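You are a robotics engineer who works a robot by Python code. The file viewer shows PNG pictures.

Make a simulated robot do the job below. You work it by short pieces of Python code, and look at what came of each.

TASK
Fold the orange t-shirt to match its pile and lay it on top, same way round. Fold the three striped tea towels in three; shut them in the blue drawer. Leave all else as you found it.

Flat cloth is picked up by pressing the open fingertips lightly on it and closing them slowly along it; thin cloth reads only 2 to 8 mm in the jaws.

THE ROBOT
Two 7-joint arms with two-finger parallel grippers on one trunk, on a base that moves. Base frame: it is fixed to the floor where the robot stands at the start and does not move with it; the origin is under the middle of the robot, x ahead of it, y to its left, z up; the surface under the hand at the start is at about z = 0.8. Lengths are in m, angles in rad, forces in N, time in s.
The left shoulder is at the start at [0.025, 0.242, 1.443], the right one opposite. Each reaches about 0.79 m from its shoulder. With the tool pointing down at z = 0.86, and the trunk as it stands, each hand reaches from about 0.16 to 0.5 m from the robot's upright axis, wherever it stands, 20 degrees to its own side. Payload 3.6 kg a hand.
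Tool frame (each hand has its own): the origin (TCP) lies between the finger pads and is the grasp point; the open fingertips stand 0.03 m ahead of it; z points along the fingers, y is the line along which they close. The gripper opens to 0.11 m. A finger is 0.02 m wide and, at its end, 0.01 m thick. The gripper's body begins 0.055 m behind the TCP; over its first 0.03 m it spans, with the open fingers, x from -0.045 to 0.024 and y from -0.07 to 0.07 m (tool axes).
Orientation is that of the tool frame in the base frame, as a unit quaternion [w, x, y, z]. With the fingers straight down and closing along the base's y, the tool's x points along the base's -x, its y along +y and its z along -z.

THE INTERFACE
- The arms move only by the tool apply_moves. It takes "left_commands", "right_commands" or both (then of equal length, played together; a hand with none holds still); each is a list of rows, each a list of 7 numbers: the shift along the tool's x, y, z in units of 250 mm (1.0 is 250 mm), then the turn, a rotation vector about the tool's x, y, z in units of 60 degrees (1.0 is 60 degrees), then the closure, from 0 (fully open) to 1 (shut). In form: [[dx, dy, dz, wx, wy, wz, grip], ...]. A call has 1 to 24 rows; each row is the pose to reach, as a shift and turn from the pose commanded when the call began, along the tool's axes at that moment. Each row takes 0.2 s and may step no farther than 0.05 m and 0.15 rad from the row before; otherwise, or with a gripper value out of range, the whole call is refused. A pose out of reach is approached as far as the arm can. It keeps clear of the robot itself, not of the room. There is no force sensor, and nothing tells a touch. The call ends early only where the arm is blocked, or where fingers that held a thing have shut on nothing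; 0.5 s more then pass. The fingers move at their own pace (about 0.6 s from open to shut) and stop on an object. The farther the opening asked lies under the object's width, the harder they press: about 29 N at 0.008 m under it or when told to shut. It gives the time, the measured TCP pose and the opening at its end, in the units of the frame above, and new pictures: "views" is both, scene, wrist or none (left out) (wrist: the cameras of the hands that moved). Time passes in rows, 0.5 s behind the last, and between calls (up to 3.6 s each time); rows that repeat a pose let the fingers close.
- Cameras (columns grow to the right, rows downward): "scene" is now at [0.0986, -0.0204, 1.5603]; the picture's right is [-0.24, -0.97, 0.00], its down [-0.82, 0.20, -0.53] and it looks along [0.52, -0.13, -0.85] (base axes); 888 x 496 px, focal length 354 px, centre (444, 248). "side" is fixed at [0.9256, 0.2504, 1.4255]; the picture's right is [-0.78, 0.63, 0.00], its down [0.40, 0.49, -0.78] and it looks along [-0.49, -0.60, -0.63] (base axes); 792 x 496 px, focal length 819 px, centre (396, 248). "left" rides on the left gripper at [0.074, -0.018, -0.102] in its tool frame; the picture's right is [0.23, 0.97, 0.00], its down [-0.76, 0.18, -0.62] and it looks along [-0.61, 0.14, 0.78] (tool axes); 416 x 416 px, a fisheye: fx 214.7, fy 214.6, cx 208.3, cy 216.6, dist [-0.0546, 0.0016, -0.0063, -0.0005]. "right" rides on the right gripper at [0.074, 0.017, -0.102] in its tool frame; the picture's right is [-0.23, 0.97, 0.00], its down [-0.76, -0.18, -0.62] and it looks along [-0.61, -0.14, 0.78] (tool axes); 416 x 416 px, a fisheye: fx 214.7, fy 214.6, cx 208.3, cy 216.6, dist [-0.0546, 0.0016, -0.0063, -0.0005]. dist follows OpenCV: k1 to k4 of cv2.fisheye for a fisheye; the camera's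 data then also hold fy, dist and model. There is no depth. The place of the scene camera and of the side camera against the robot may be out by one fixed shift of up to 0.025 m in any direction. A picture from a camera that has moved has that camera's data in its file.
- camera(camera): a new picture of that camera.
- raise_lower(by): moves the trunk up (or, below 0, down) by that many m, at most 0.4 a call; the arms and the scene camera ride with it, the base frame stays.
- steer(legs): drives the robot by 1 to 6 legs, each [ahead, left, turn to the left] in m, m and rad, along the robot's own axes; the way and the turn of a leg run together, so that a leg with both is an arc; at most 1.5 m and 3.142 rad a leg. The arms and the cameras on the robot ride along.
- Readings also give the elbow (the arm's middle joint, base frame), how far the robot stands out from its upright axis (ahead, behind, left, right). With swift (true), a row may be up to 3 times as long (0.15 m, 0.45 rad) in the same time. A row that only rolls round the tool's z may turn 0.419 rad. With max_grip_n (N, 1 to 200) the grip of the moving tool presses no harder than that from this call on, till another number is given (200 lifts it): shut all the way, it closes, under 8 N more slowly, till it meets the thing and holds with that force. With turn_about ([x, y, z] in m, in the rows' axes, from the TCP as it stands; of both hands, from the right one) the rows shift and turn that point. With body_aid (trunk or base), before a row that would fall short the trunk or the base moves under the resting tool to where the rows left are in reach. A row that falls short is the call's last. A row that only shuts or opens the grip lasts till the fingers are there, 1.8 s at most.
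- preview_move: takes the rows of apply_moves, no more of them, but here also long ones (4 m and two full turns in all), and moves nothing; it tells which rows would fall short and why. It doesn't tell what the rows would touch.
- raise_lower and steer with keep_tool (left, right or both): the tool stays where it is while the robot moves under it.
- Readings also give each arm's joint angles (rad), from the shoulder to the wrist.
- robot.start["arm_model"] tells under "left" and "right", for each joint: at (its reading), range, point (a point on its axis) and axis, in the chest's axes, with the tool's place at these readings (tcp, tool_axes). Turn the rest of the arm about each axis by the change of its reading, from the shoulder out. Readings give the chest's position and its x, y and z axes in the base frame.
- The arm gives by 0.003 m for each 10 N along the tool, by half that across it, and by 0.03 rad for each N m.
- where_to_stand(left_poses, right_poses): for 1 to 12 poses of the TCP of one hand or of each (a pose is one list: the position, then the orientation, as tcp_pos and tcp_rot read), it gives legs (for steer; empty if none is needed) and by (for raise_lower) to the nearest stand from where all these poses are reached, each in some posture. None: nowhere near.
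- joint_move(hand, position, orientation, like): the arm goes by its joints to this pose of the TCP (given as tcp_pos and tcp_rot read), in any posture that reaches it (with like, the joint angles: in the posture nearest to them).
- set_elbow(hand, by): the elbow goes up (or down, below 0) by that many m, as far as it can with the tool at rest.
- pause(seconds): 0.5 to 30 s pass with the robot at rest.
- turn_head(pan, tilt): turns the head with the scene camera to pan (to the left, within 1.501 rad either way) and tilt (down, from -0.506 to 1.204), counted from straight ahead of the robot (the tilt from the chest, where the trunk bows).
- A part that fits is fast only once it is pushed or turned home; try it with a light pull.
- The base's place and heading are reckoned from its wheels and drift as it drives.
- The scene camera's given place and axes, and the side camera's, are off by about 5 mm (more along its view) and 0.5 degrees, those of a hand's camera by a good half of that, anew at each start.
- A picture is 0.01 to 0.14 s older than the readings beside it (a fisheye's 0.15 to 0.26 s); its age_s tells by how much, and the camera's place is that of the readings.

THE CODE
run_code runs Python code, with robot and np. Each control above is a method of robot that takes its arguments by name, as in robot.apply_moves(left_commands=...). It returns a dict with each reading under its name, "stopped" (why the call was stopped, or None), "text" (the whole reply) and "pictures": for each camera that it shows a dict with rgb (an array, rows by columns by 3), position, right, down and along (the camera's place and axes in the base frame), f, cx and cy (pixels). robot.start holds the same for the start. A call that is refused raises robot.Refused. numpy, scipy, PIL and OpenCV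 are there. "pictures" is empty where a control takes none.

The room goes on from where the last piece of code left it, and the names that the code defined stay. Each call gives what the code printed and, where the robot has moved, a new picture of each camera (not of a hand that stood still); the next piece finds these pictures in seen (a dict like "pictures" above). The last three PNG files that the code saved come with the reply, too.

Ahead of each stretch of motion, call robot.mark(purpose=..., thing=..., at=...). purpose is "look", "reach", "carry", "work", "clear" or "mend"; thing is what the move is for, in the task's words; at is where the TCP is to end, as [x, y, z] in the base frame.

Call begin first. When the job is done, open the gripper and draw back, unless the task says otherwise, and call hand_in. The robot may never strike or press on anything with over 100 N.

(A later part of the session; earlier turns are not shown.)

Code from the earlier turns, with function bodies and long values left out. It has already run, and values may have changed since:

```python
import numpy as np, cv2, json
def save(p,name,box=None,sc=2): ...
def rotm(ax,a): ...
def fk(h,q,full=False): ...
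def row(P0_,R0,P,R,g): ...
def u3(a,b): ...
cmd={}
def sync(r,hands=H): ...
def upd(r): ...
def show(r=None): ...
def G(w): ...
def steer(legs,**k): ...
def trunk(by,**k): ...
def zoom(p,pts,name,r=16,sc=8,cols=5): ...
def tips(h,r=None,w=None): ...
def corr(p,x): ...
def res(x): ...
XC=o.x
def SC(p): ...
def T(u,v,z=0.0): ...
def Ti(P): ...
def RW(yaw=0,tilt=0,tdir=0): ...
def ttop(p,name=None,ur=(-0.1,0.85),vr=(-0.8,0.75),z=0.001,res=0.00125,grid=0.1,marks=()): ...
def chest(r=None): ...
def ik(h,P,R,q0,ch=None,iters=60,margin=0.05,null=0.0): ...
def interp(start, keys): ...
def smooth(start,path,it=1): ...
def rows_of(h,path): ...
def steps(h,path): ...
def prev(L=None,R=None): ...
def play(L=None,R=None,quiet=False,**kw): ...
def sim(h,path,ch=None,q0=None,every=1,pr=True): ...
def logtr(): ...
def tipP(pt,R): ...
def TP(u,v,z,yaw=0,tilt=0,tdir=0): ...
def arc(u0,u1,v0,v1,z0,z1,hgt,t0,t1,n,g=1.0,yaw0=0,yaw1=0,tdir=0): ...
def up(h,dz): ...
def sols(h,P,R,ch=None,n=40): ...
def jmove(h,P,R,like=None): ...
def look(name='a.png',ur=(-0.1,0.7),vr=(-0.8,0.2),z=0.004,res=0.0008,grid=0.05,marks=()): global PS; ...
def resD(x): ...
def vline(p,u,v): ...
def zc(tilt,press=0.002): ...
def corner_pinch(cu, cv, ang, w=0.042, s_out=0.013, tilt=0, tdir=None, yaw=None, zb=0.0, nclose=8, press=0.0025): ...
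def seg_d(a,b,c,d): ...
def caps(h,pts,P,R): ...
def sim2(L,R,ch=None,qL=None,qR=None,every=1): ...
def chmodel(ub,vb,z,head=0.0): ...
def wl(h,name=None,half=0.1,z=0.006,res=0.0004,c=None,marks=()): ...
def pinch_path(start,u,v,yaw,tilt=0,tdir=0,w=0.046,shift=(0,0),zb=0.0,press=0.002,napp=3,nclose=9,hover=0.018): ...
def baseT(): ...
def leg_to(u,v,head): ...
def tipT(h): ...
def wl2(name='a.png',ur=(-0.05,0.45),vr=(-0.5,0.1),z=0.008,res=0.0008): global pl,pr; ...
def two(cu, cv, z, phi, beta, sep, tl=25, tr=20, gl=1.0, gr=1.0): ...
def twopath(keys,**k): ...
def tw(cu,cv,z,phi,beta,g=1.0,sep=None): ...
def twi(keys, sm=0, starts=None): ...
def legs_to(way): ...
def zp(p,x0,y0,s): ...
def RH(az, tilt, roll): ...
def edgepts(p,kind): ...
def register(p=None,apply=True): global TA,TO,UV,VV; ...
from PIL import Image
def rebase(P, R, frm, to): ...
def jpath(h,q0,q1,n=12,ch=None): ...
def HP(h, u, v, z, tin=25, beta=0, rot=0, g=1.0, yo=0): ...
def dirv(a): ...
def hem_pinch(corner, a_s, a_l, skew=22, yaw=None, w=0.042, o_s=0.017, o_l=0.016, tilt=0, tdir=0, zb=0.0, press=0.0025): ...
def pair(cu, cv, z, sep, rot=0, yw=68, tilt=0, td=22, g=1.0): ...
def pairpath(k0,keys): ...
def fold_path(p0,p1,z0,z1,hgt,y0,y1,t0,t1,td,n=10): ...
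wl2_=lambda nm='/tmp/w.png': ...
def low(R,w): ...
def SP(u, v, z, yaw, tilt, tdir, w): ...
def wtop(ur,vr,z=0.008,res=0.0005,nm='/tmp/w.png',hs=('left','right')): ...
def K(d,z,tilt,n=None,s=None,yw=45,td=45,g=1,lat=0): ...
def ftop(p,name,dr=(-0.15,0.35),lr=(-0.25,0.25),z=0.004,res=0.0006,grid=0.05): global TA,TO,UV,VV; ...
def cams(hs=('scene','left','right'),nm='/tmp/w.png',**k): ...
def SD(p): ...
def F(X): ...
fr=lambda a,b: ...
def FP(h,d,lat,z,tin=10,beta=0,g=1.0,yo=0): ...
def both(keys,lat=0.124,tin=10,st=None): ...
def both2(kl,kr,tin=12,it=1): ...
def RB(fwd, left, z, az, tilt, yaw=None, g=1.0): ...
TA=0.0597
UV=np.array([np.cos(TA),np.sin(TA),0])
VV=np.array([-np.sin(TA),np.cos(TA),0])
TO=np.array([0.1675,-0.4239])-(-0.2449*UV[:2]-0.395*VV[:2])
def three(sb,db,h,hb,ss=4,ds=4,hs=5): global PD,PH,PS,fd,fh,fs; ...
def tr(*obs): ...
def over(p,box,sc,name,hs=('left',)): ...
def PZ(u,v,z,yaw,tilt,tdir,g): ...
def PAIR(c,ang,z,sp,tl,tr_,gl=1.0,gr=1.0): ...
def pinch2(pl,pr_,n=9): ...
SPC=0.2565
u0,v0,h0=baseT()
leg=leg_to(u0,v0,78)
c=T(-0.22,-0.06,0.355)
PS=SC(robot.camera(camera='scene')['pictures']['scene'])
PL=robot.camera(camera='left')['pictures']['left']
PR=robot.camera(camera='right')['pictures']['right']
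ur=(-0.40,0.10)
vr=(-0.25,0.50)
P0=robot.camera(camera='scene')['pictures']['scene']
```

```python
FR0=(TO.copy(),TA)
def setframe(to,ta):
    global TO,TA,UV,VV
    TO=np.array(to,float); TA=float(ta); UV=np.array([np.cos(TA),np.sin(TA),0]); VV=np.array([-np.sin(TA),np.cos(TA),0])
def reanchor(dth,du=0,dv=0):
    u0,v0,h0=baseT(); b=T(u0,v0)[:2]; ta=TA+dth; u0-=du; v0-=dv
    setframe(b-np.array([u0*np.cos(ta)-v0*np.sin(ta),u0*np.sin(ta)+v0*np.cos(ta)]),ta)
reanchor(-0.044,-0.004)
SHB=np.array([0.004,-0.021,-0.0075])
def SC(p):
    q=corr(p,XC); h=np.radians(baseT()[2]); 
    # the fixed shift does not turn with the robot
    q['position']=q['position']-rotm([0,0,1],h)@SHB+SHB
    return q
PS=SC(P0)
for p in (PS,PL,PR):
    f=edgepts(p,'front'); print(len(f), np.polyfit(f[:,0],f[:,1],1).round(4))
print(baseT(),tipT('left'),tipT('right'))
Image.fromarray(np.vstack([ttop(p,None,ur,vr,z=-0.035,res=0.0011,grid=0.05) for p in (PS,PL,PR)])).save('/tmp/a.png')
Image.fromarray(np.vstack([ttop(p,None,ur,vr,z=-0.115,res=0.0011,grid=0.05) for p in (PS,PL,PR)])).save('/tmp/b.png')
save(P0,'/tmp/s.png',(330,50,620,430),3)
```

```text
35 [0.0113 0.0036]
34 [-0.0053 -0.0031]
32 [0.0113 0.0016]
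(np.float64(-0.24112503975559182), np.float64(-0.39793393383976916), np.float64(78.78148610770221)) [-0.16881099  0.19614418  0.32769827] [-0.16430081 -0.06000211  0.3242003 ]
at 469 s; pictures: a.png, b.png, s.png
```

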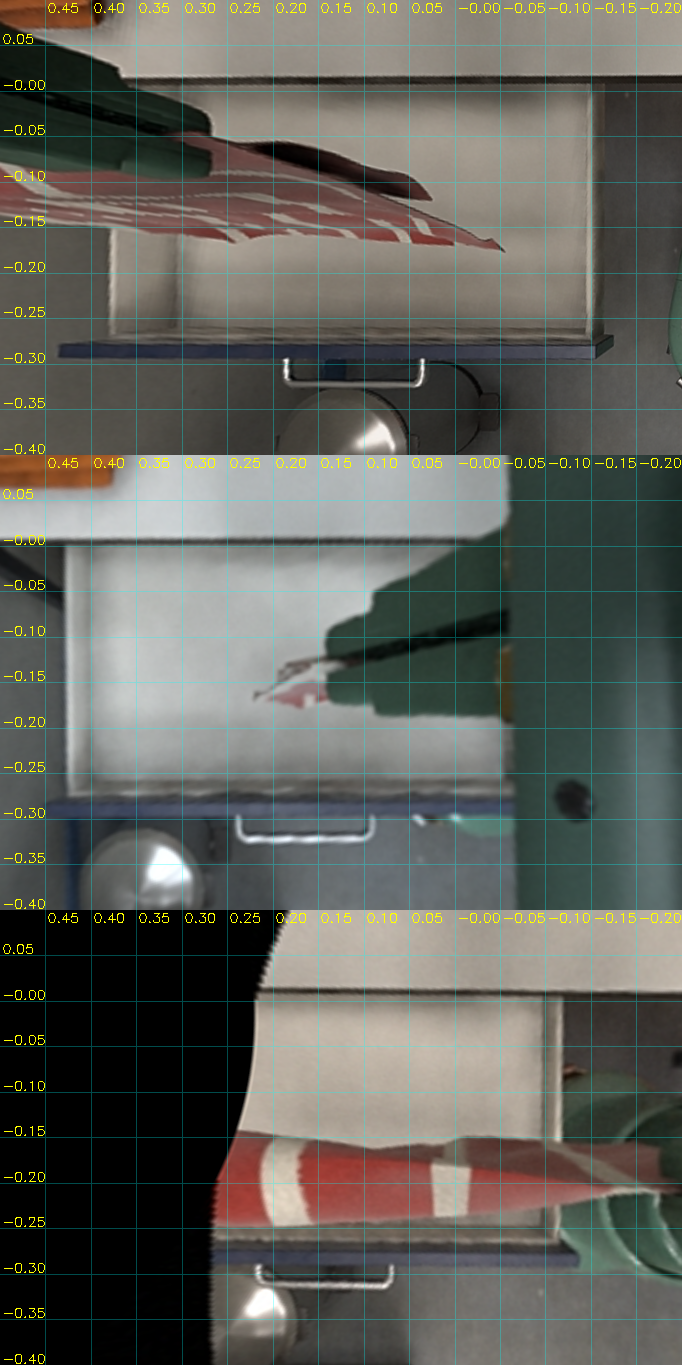

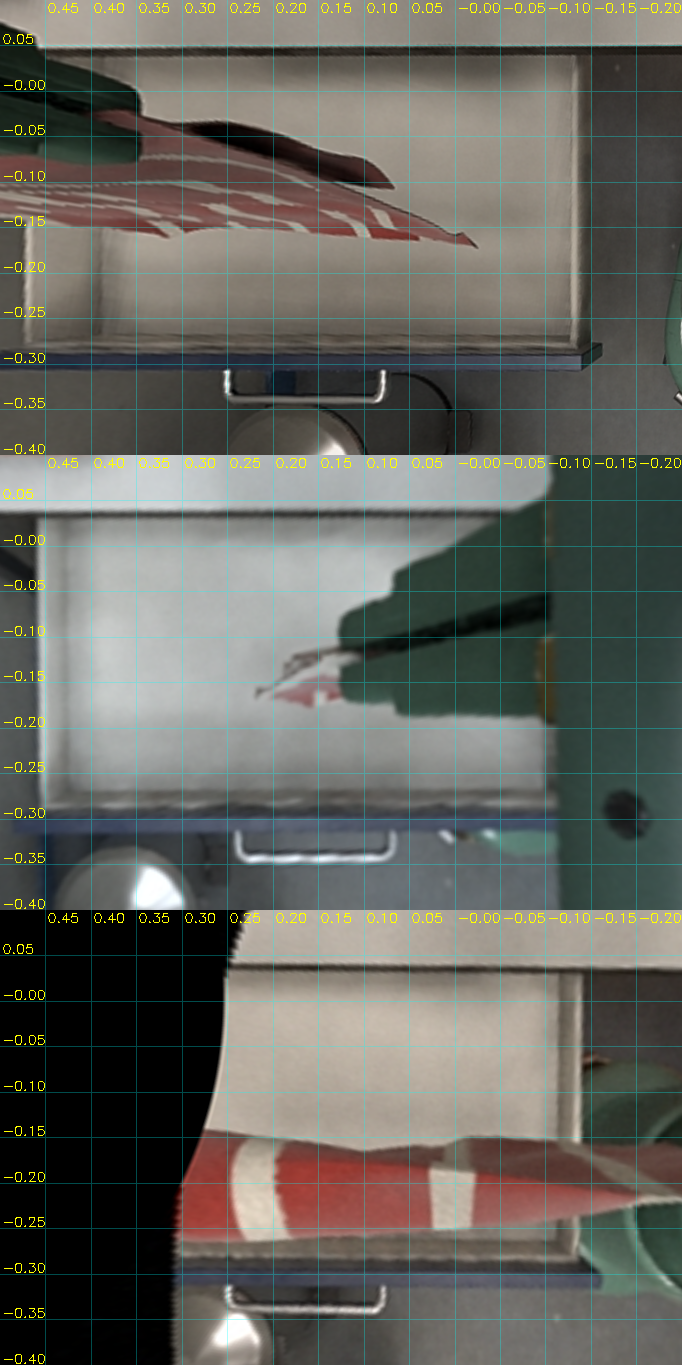

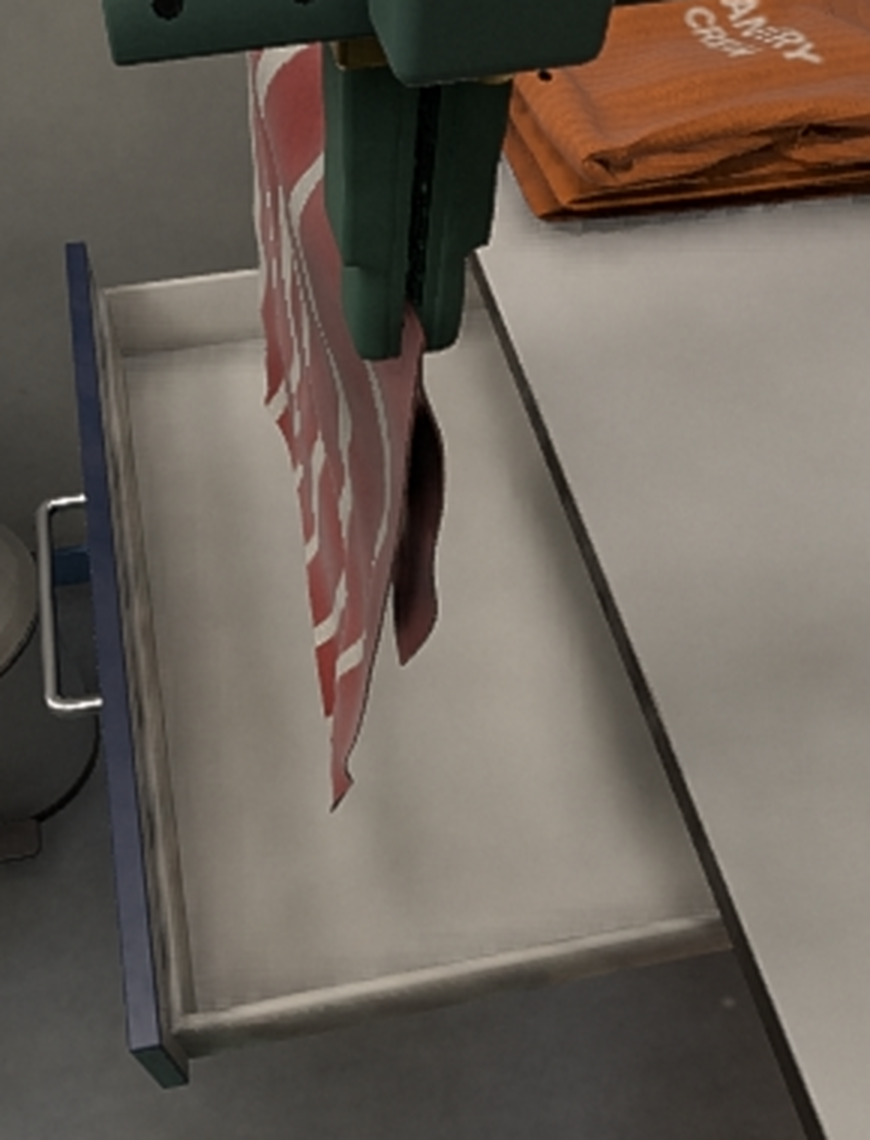

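```python
PD=SD(robot.camera(camera='side')['pictures']['side'])
save(PD,'/tmp/d.png',(570,220,792,420),5); save(PL,'/tmp/l.png',(110,20,330,260),5); save(PR,'/tmp/r.png',(100,0,320,180),5)
fd=zp(PD,570,220,5); fl=zp(PL,110,20,5); fr=zp(PR,100,0,5); fs=zp(PS,330,50,3)
```

```text
at 469 s; pictures: d.png, l.png, r.png
```

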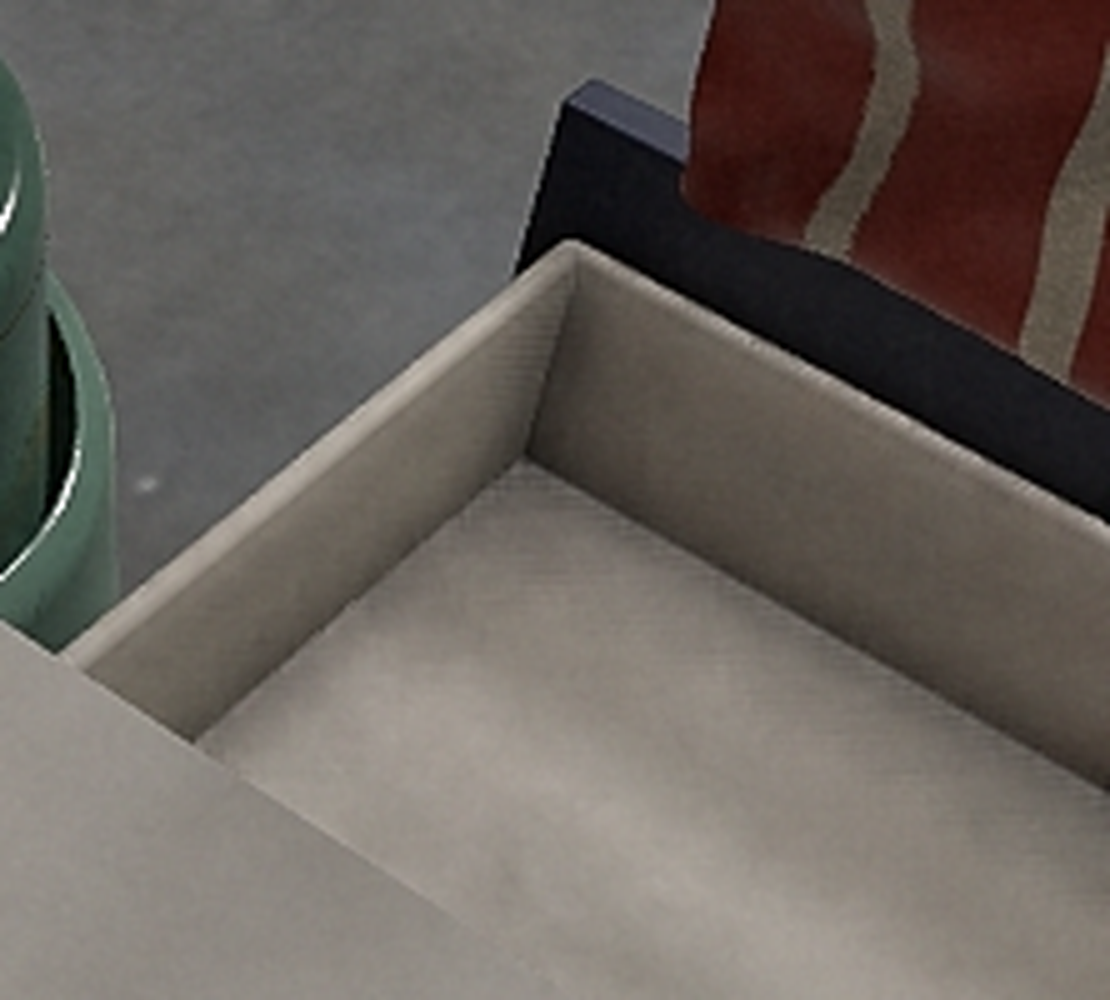

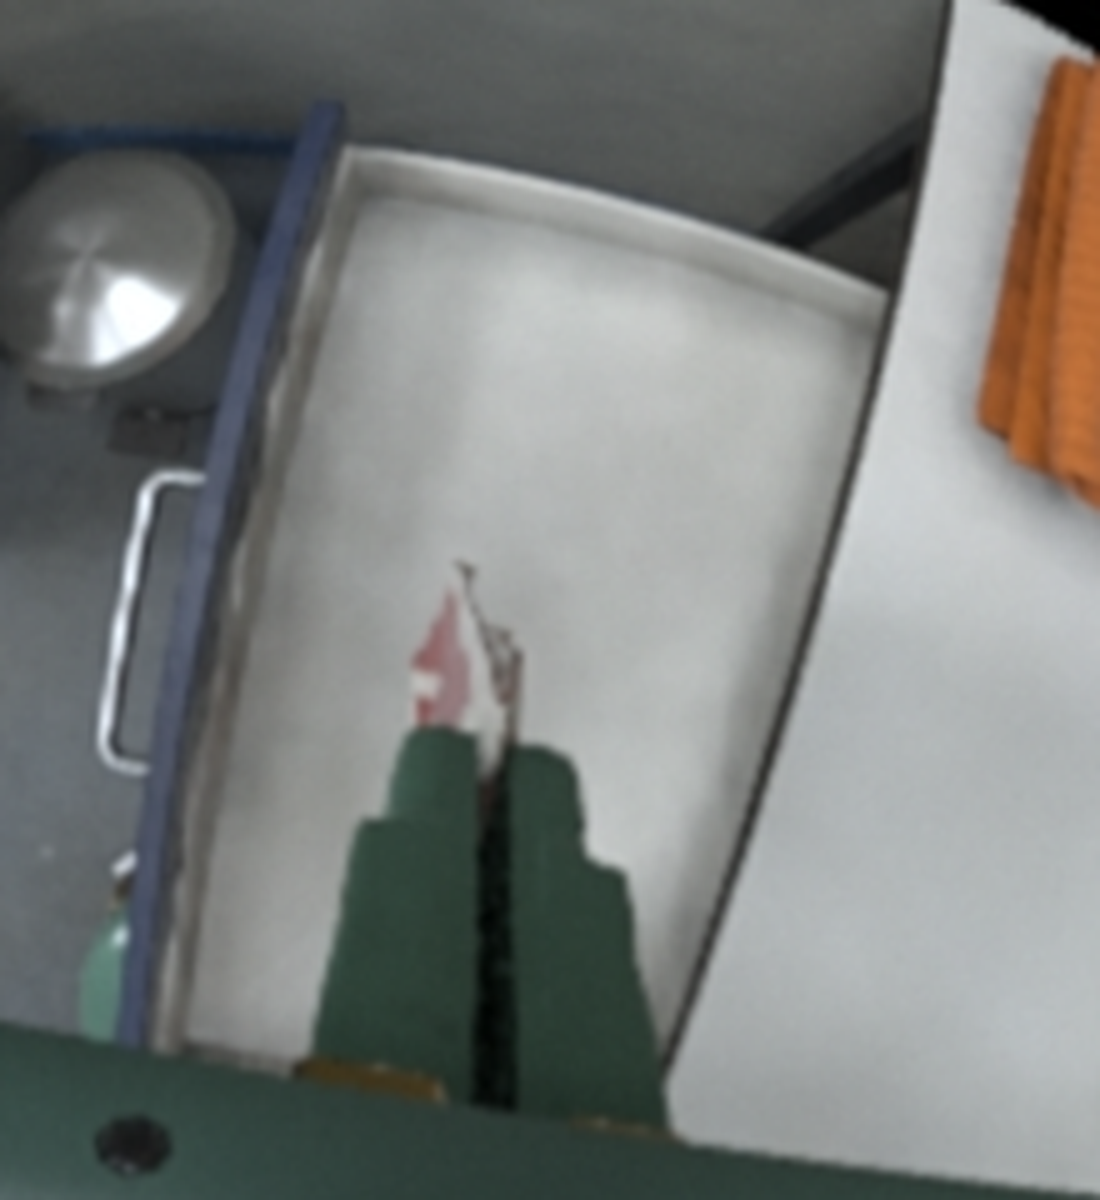

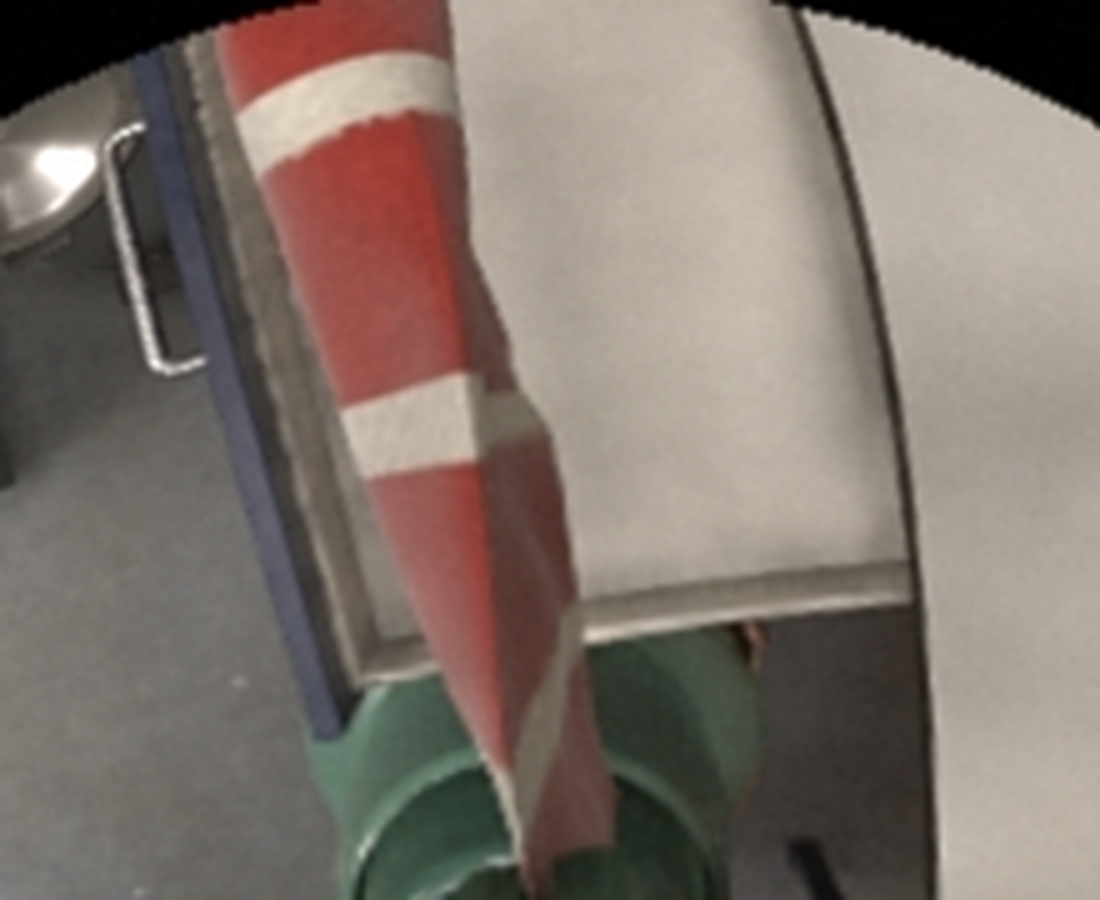

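```python
print('near floor corner'); tr(fd(528,460),fr(380,642)); tr(fd(528,460),fl(187,1042)); tr(fr(380,642),fl(187,1042))
print('near wall top'); tr(fd(573,250),fr(362,682)); tr(fd(573,250),fr(362,682),fs(177,1025))
print('panel top near'); tr(fd(565,102),fr(340,738)); tr(fd(565,102),fs(160,1045))
print('far floor'); tr(fl(362,198),fs(122,357)); print('far wall top'); tr(fl(347,150),fs(104,292)); print('panel far'); tr(fl(345,102),fs(85,243))
print('handle'); tr(fl(150,485),fr(112,140)); tr(fl(108,758),fr(160,368)); tr(fl(150,485),fs(45,505)); tr(fl(108,758),fs(56,703))
print('towel corner A'); tr(fd(686,195),fs(333,812))
```

```text
near floor corner
[-0.268 -0.121 -0.139] [0.0036 0.0036]
[-0.271 -0.122 -0.144] [0.0042 0.0042]
[-0.27  -0.119 -0.147] [0.0002 0.0002]
near wall top
[-0.268 -0.124 -0.067] [0.0043 0.0043]
[-0.276 -0.132 -0.08 ] [0.0051 0.0088 0.0066]
panel top near
[-0.279 -0.142 -0.034] [0.0043 0.0043]
[-0.282 -0.151 -0.039] [0.0038 0.0038]
far floor
[-0.274  0.434 -0.158] [0.0023 0.0023]
far wall top
[-0.278  0.443 -0.091] [0.0046 0.0046]
panel far
[-0.283  0.46  -0.055] [0.003 0.003]
handle
[-0.327  0.232 -0.078] [0.0064 0.0064]
[-0.329  0.08  -0.085] [0.0011 0.0011]
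[-0.334  0.231 -0.092] [0.0028 0.0028]
[-0.334  0.075 -0.1  ] [0.0006 0.0006]
towel corner A
[-0.182 -0.078  0.034] [0.004 0.004]
at 469 s; pictures: none, as the robot has not moved
```

```python
ZF=-0.14
robot.mark(purpose='carry',thing='red striped tea towel, into the blue drawer',at=list(cmd['right'][0]-np.array([0,0,0.09])))
trunk(-0.09); print(tipT('left'),tipT('right'),np.linalg.norm(tipT('left')-tipT('right')))
def DP(u,z,v=0.068,sp=SPC,tl=12,tr_=0,beta=0,ang=90,gl=1.0,gr=1.0):
    out=[]
    for P,R,g in PAIR((u,v),ang,ZF+z,sp,tl,tr_,gl,gr):
        tip=P+0.03*R[:,2]; R2=rotm(VV,-np.radians(beta))@R; out.append((tip-0.03*R2[:,2],R2,g))
    return out
def dpath(keys,sm=1,**kw):
    ps=[DP(k[0],k[1],**{**kw,**(k[3] if len(k)>3 else {})}) for k in keys]
    return (smooth(cmd['left'],interp(cmd['left'],[(*p[0],k[2]) for p,k in zip(ps,keys)]),sm),smooth(cmd['right'],interp(cmd['right'],[(*p[1],k[2]) for p,k in zip(ps,keys)]),sm))
keys=[(-0.243,0.315,7),(-0.243,0.30,2),(-0.228,0.284,2),(-0.195,0.264,2),(-0.155,0.24,2),(-0.10,0.195,3),(-0.048,0.143,4)]
Lp,Rp=dpath(keys); sim2(Lp,Rp,every=5); prev(Lp,Rp)
```

```text
t 471.0 stopped None base [0.1686, -0.4307, 1.391] chest [0.1815, -0.353, 1.1143] pitch 12.7 trunk [-0.227, 0.536] out [0.65, 0.29, 0.34, 0.36]
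  left [0.2314 0.1562 1.0684] err mm [0. 0. 0.] rot err 0.0 w 0.0023 elbow [-0.031, 0.0121, 1.186] q [2.03, 0.197, -1.456, 1.304, 2.253, -2.136, -1.093]
  right [ 0.2402 -0.0933  1.0649] err mm [0. 0. 0.] rot err 0.0 w 0.0026 elbow [0.528, -0.1101, 1.237] q [2.206, 0.272, -1.457, 2.03, 2.655, -1.941, -0.941]
[-0.16782057  0.19502664  0.23929832] [-0.16341997 -0.06175037  0.2349003 ] 0.25685237107568737
0 L [ 2.   0.2 -1.5  1.3  2.2 -2.1 -1.1] e0.000 [-0.45  0.05  0.38] R [ 2.2  0.2 -1.5  2.   2.6 -1.9 -0.9] e0.000 [ 0.11 -0.08  0.44] gap 0.080
5 L [ 1.9  0.4 -1.5  1.5  2.2 -2.  -1.2] e0.000 [-0.5   0.05  0.36] R [ 2.1  0.  -1.5  1.9  2.5 -1.8 -0.9] e0.000 [ 0.06 -0.06  0.41] gap 0.084
10 L [ 1.9  0.4 -1.5  1.5  2.1 -1.9 -1.2] e0.000 [-0.5   0.06  0.34] R [ 2.   0.1 -1.6  2.   2.3 -1.8 -0.9] e0.000 [ 0.06 -0.05  0.39] gap 0.085
15 L [ 1.8  0.1 -1.6  1.3  1.9 -1.8 -1.2] e0.000 [-0.41  0.05  0.3 ] R [ 1.9  0.4 -1.7  2.2  2.1 -1.8 -1. ] e0.000 [ 0.15 -0.07  0.34] gap 0.085
20 L [ 1.6 -0.2 -1.5  0.8  1.7 -1.7 -1.4] e0.000 [-0.32  0.02  0.26] R [ 1.7  0.6 -1.7  2.3  1.9 -1.7 -1.1] e0.000 [ 0.22 -0.12  0.28] gap 0.085
21 L [ 1.6 -0.3 -1.5  0.7  1.7 -1.7 -1.5] e0.000 [-0.3   0.01  0.25] R [ 1.6  0.7 -1.7  2.3  1.8 -1.7 -1.2] e0.000 [ 0.23 -0.13  0.27] gap 0.083
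left 22 steps [0.024 0.006]
right 22 steps [0.024 0.002]
every row is in reach
at 471 s; pictures: scene, right, left, side
```

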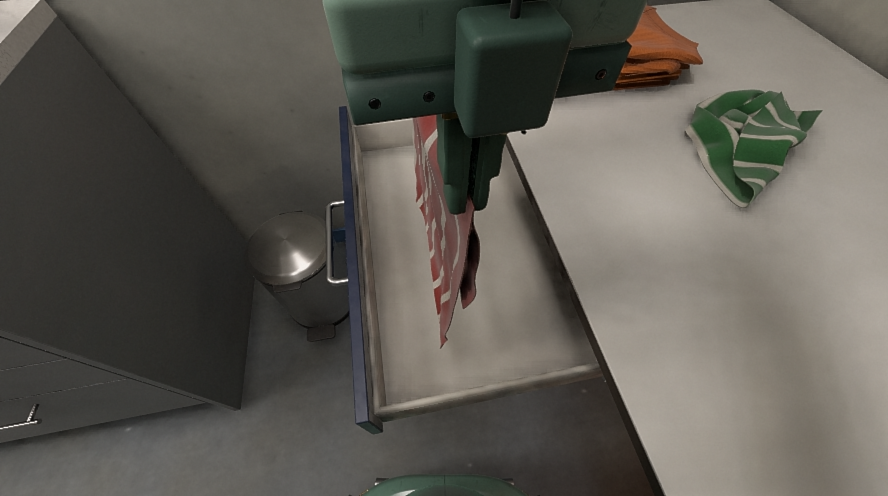

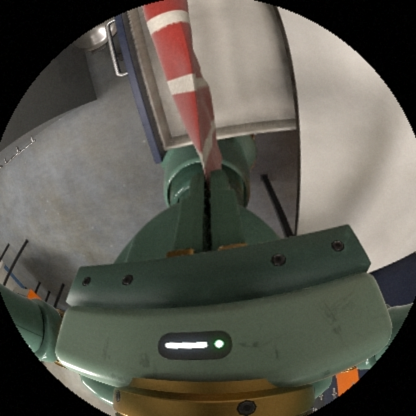

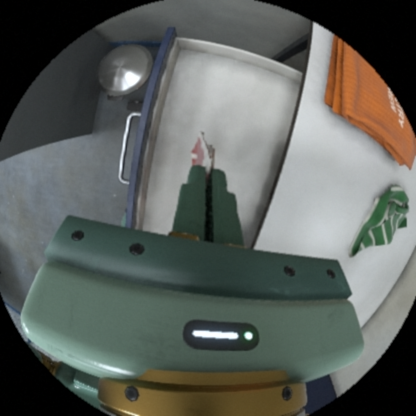

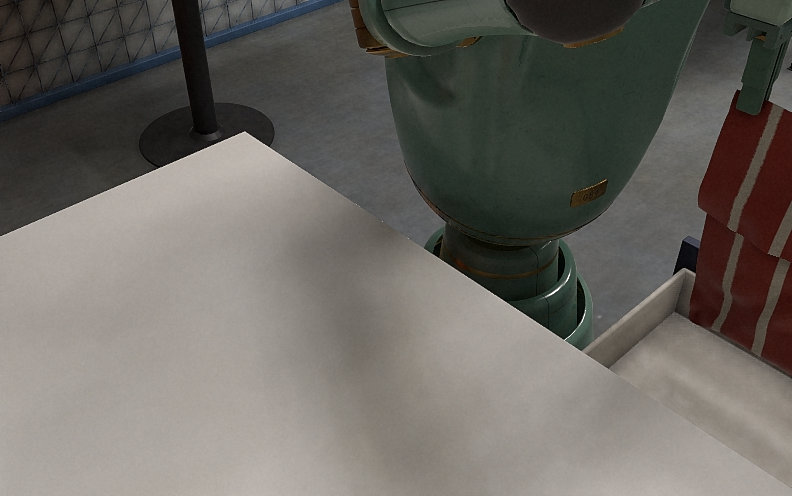

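```python
keys=[(-0.24,0.32,7),(-0.24,0.30,2),(-0.222,0.283,2),(-0.18,0.262,3),(-0.145,0.235,2),(-0.115,0.208,2)]
Lp,Rp=dpath(keys)
if prev(Lp,Rp):
    robot.mark(purpose='work',thing='red striped tea towel, fold in three in the blue drawer',at=list(Rp[-1][0]))
    play(Lp,Rp)
    three((330,90,620,440),(570,130,792,496),'left',(110,0,330,260),3,3,4)
```

```text
left 18 steps [0.022 0.006]
right 18 steps [0.022 0.002]
every row is in reach
t 476.4 stopped None base [0.1686, -0.4307, 1.391] chest [0.1815, -0.352, 1.1143] pitch 12.8 trunk [-0.227, 0.536] out [0.67, 0.29, 0.3, 0.4]
  left [0.2834 0.1602 0.8979] err mm [-0.7  0.8 -1.5] rot err 0.008 w 0.0023 elbow [0.014, 0.014, 1.0779] q [1.681, 0.056, -1.48, 1.185, 1.829, -1.88, -1.225]
  right [ 0.288  -0.0895  0.8978] err mm [-0.6  1.3 -0.2] rot err 0.01 w 0.0026 elbow [0.5751, -0.1031, 1.116] q [1.824, 0.422, -1.679, 2.225, 2.096, -1.785, -0.986]
at 476 s; pictures: scene, right, left, side, s.png, d.png, h.png
```

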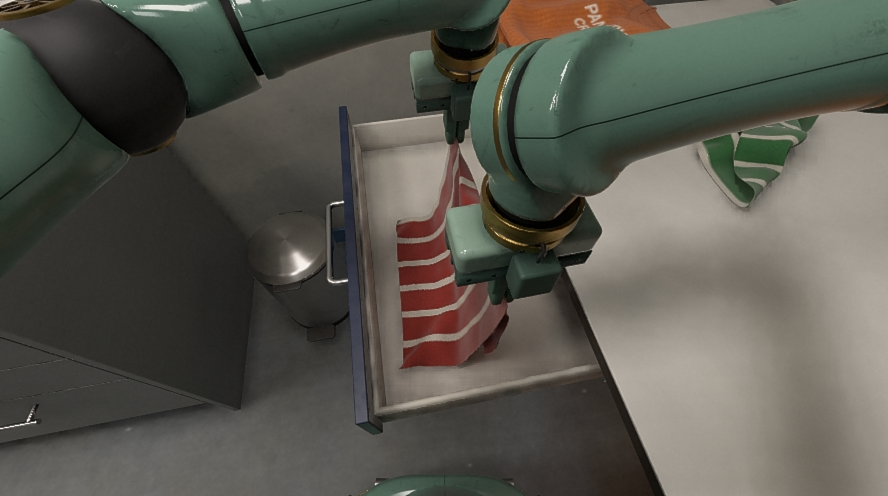

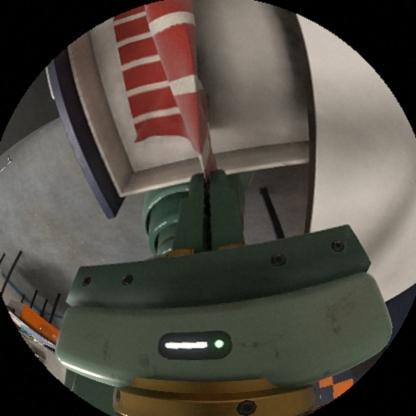

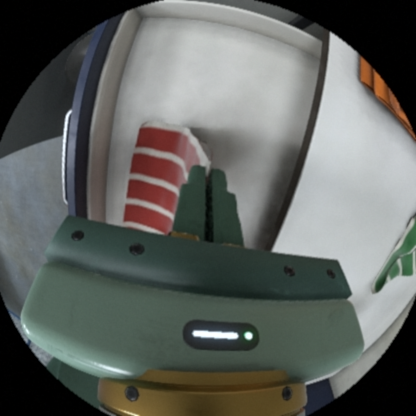

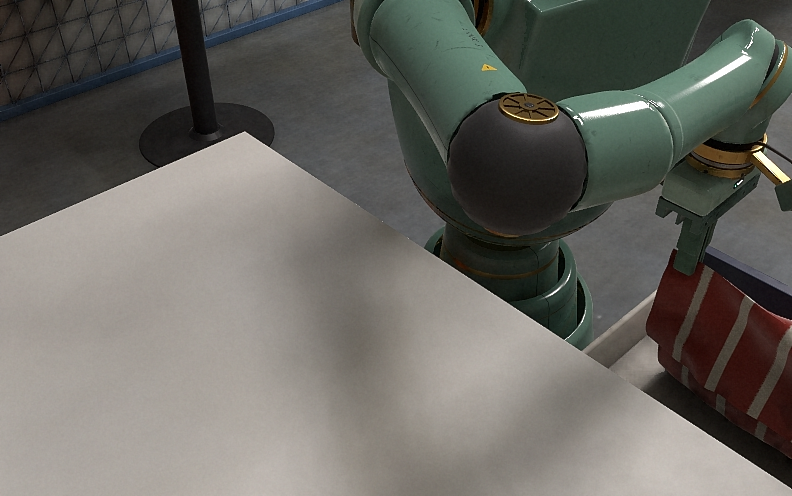

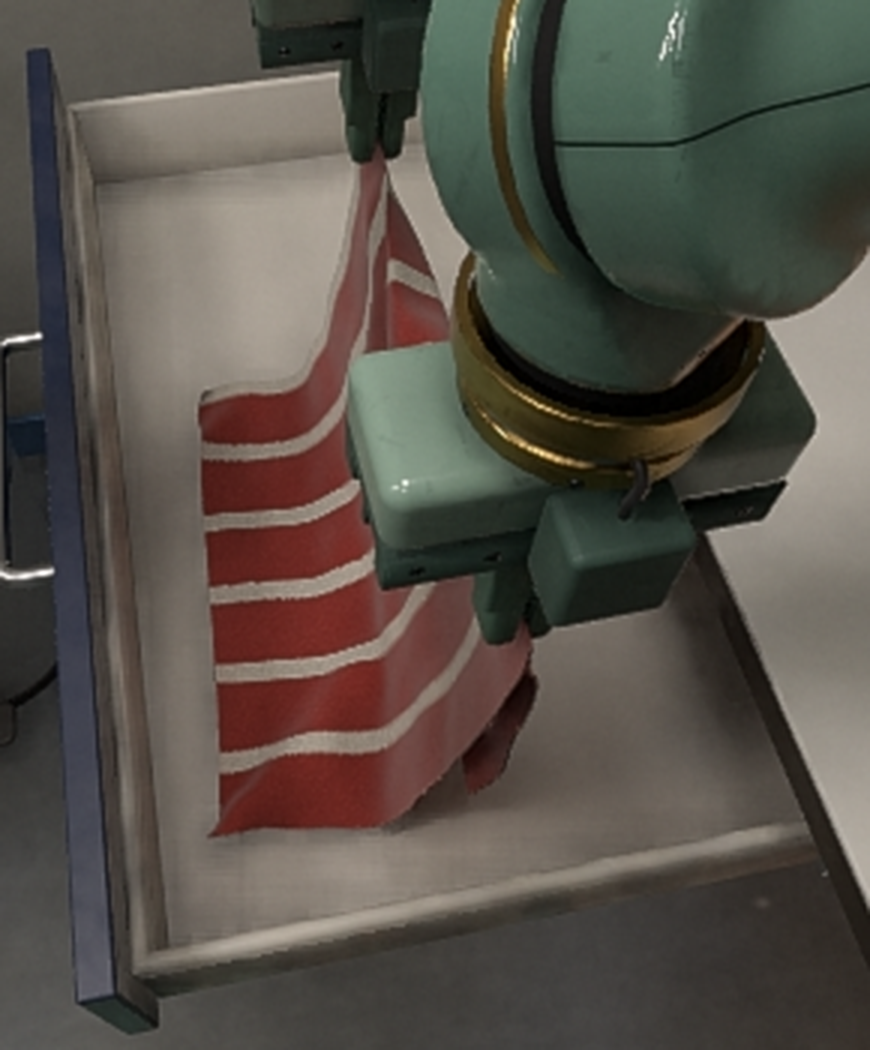

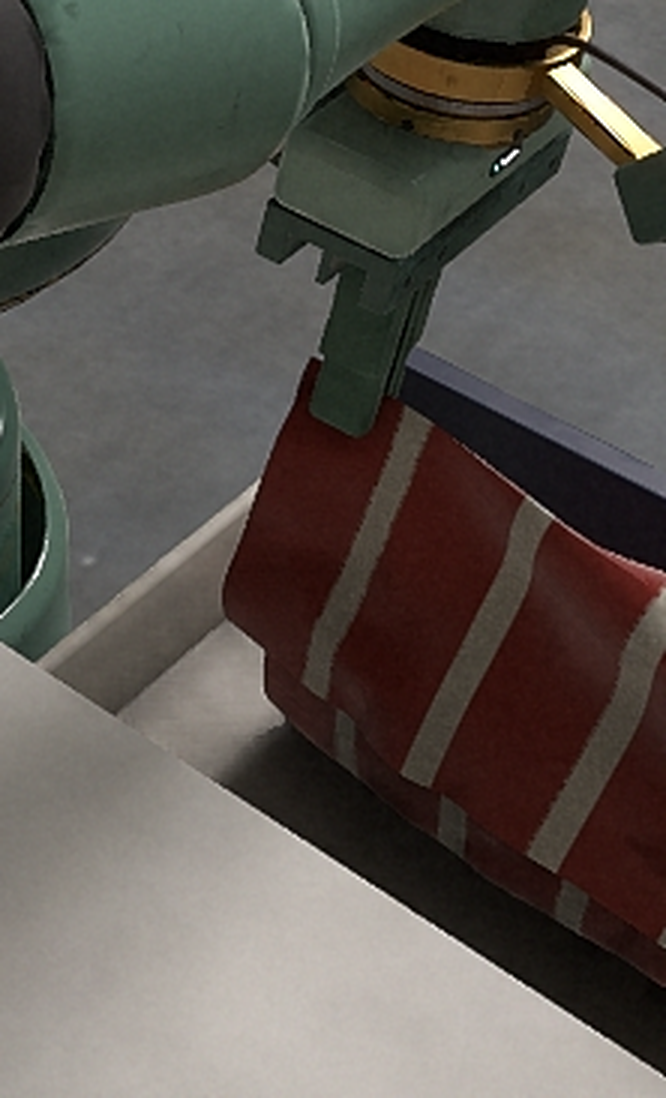

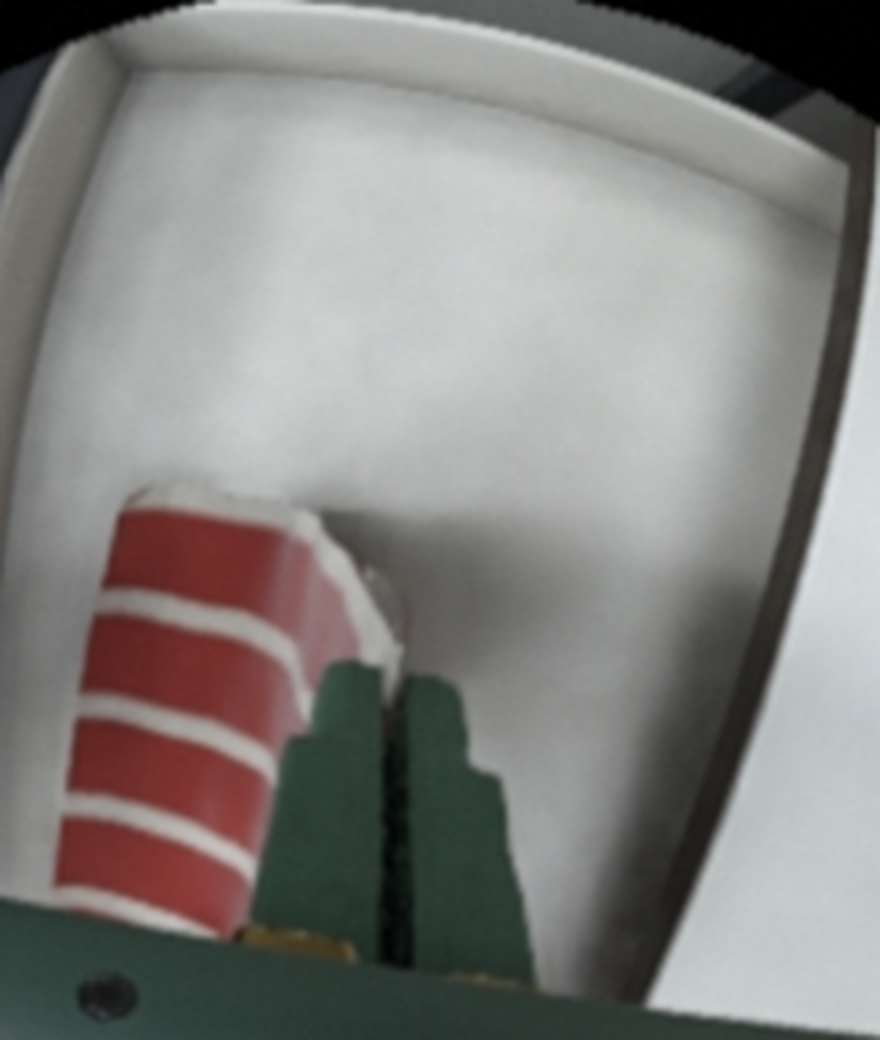

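```python
def dtop(z,nm='/tmp/a.png',ur=(-0.30,0.02),vr=(-0.15,0.30),res=0.0007):
    global PS,PL,PR
    PS=SC(robot.camera(camera='scene')['pictures']['scene']); PL=robot.camera(camera='left')['pictures']['left']; PR=robot.camera(camera='right')['pictures']['right']
    a,b,c=[ttop(p,None,ur,vr,z=ZF+z,res=res,grid=0.05) for p in (PL,PR,PS)]
    Image.fromarray(np.vstack([np.hstack([a,b]),np.hstack([c,c*0])])).save(nm)
PL0,PR0=PL,PR
dtop(0.002)
fl0=zp(PL0,110,20,5); fl=zp(PL,110,0,4)
print('far floor corner from two left views'); tr(fl0(362,198),fl(130,70))
```

```text
far floor corner from two left views
[-0.271  0.423 -0.122] [0.0003 0.0003]
at 478 s; pictures: a.png
```

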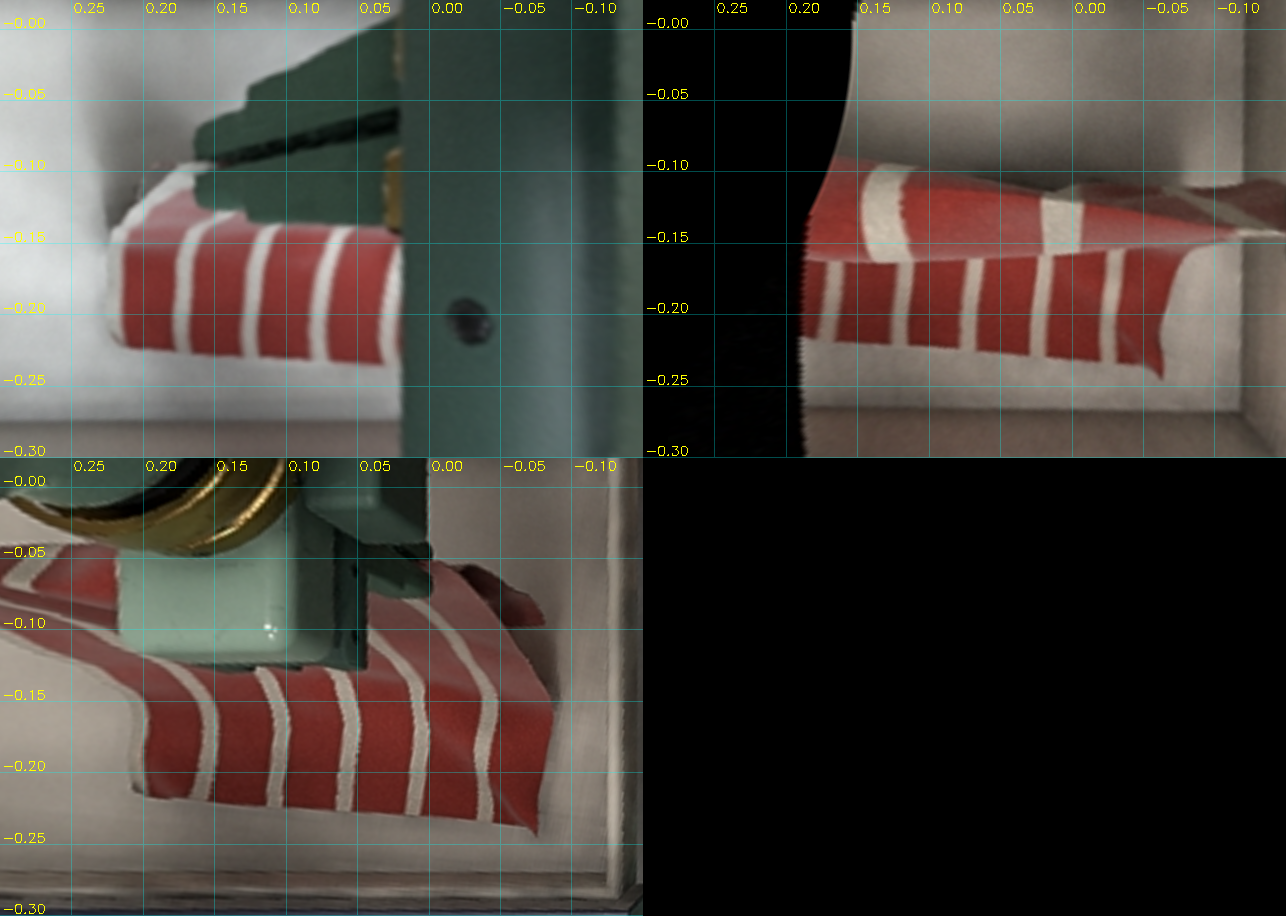

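```python
U0=-0.228
keys=[(U0+0.155,0.168,3,dict(ang=88)),(U0+0.182,0.143,3,dict(ang=87)),(U0+0.182,0.14,1,dict(ang=87)),(U0+0.15,0.137,3,dict(ang=87)),(U0+0.105,0.094,5,dict(ang=87))]
Lp,Rp=dpath(keys,v=0.07)
if prev(Lp,Rp):
    play(Lp,Rp)
    three((330,90,620,440),(570,200,792,496),'left',(110,0,330,260),3,3,4)
    dtop(0.01)
```

```text
left 15 steps [0.02  0.012]
right 15 steps [0.018 0.012]
every row is in reach
t 482.0 stopped None base [0.1686, -0.4307, 1.391] chest [0.1815, -0.352, 1.1145] pitch 12.7 trunk [-0.227, 0.536] out [0.67, 0.29, 0.3, 0.39]
  left [0.2821 0.1624 0.7841] err mm [-0.4  1.2 -1.3] rot err 0.002 w 0.0023 elbow [0.0229, -0.0031, 1.013] q [1.471, 0.017, -1.517, 1.049, 1.562, -1.646, -1.431]
  right [ 0.2737 -0.0892  0.7842] err mm [-0.2 -0.3  0.2] rot err 0.01 w 0.0026 elbow [0.5581, -0.1071, 1.0229] q [1.52, 0.367, -1.782, 2.094, 1.728, -1.733, -0.983]
at 482 s; pictures: scene, right, left, side, d.png, h.png, a.png
```

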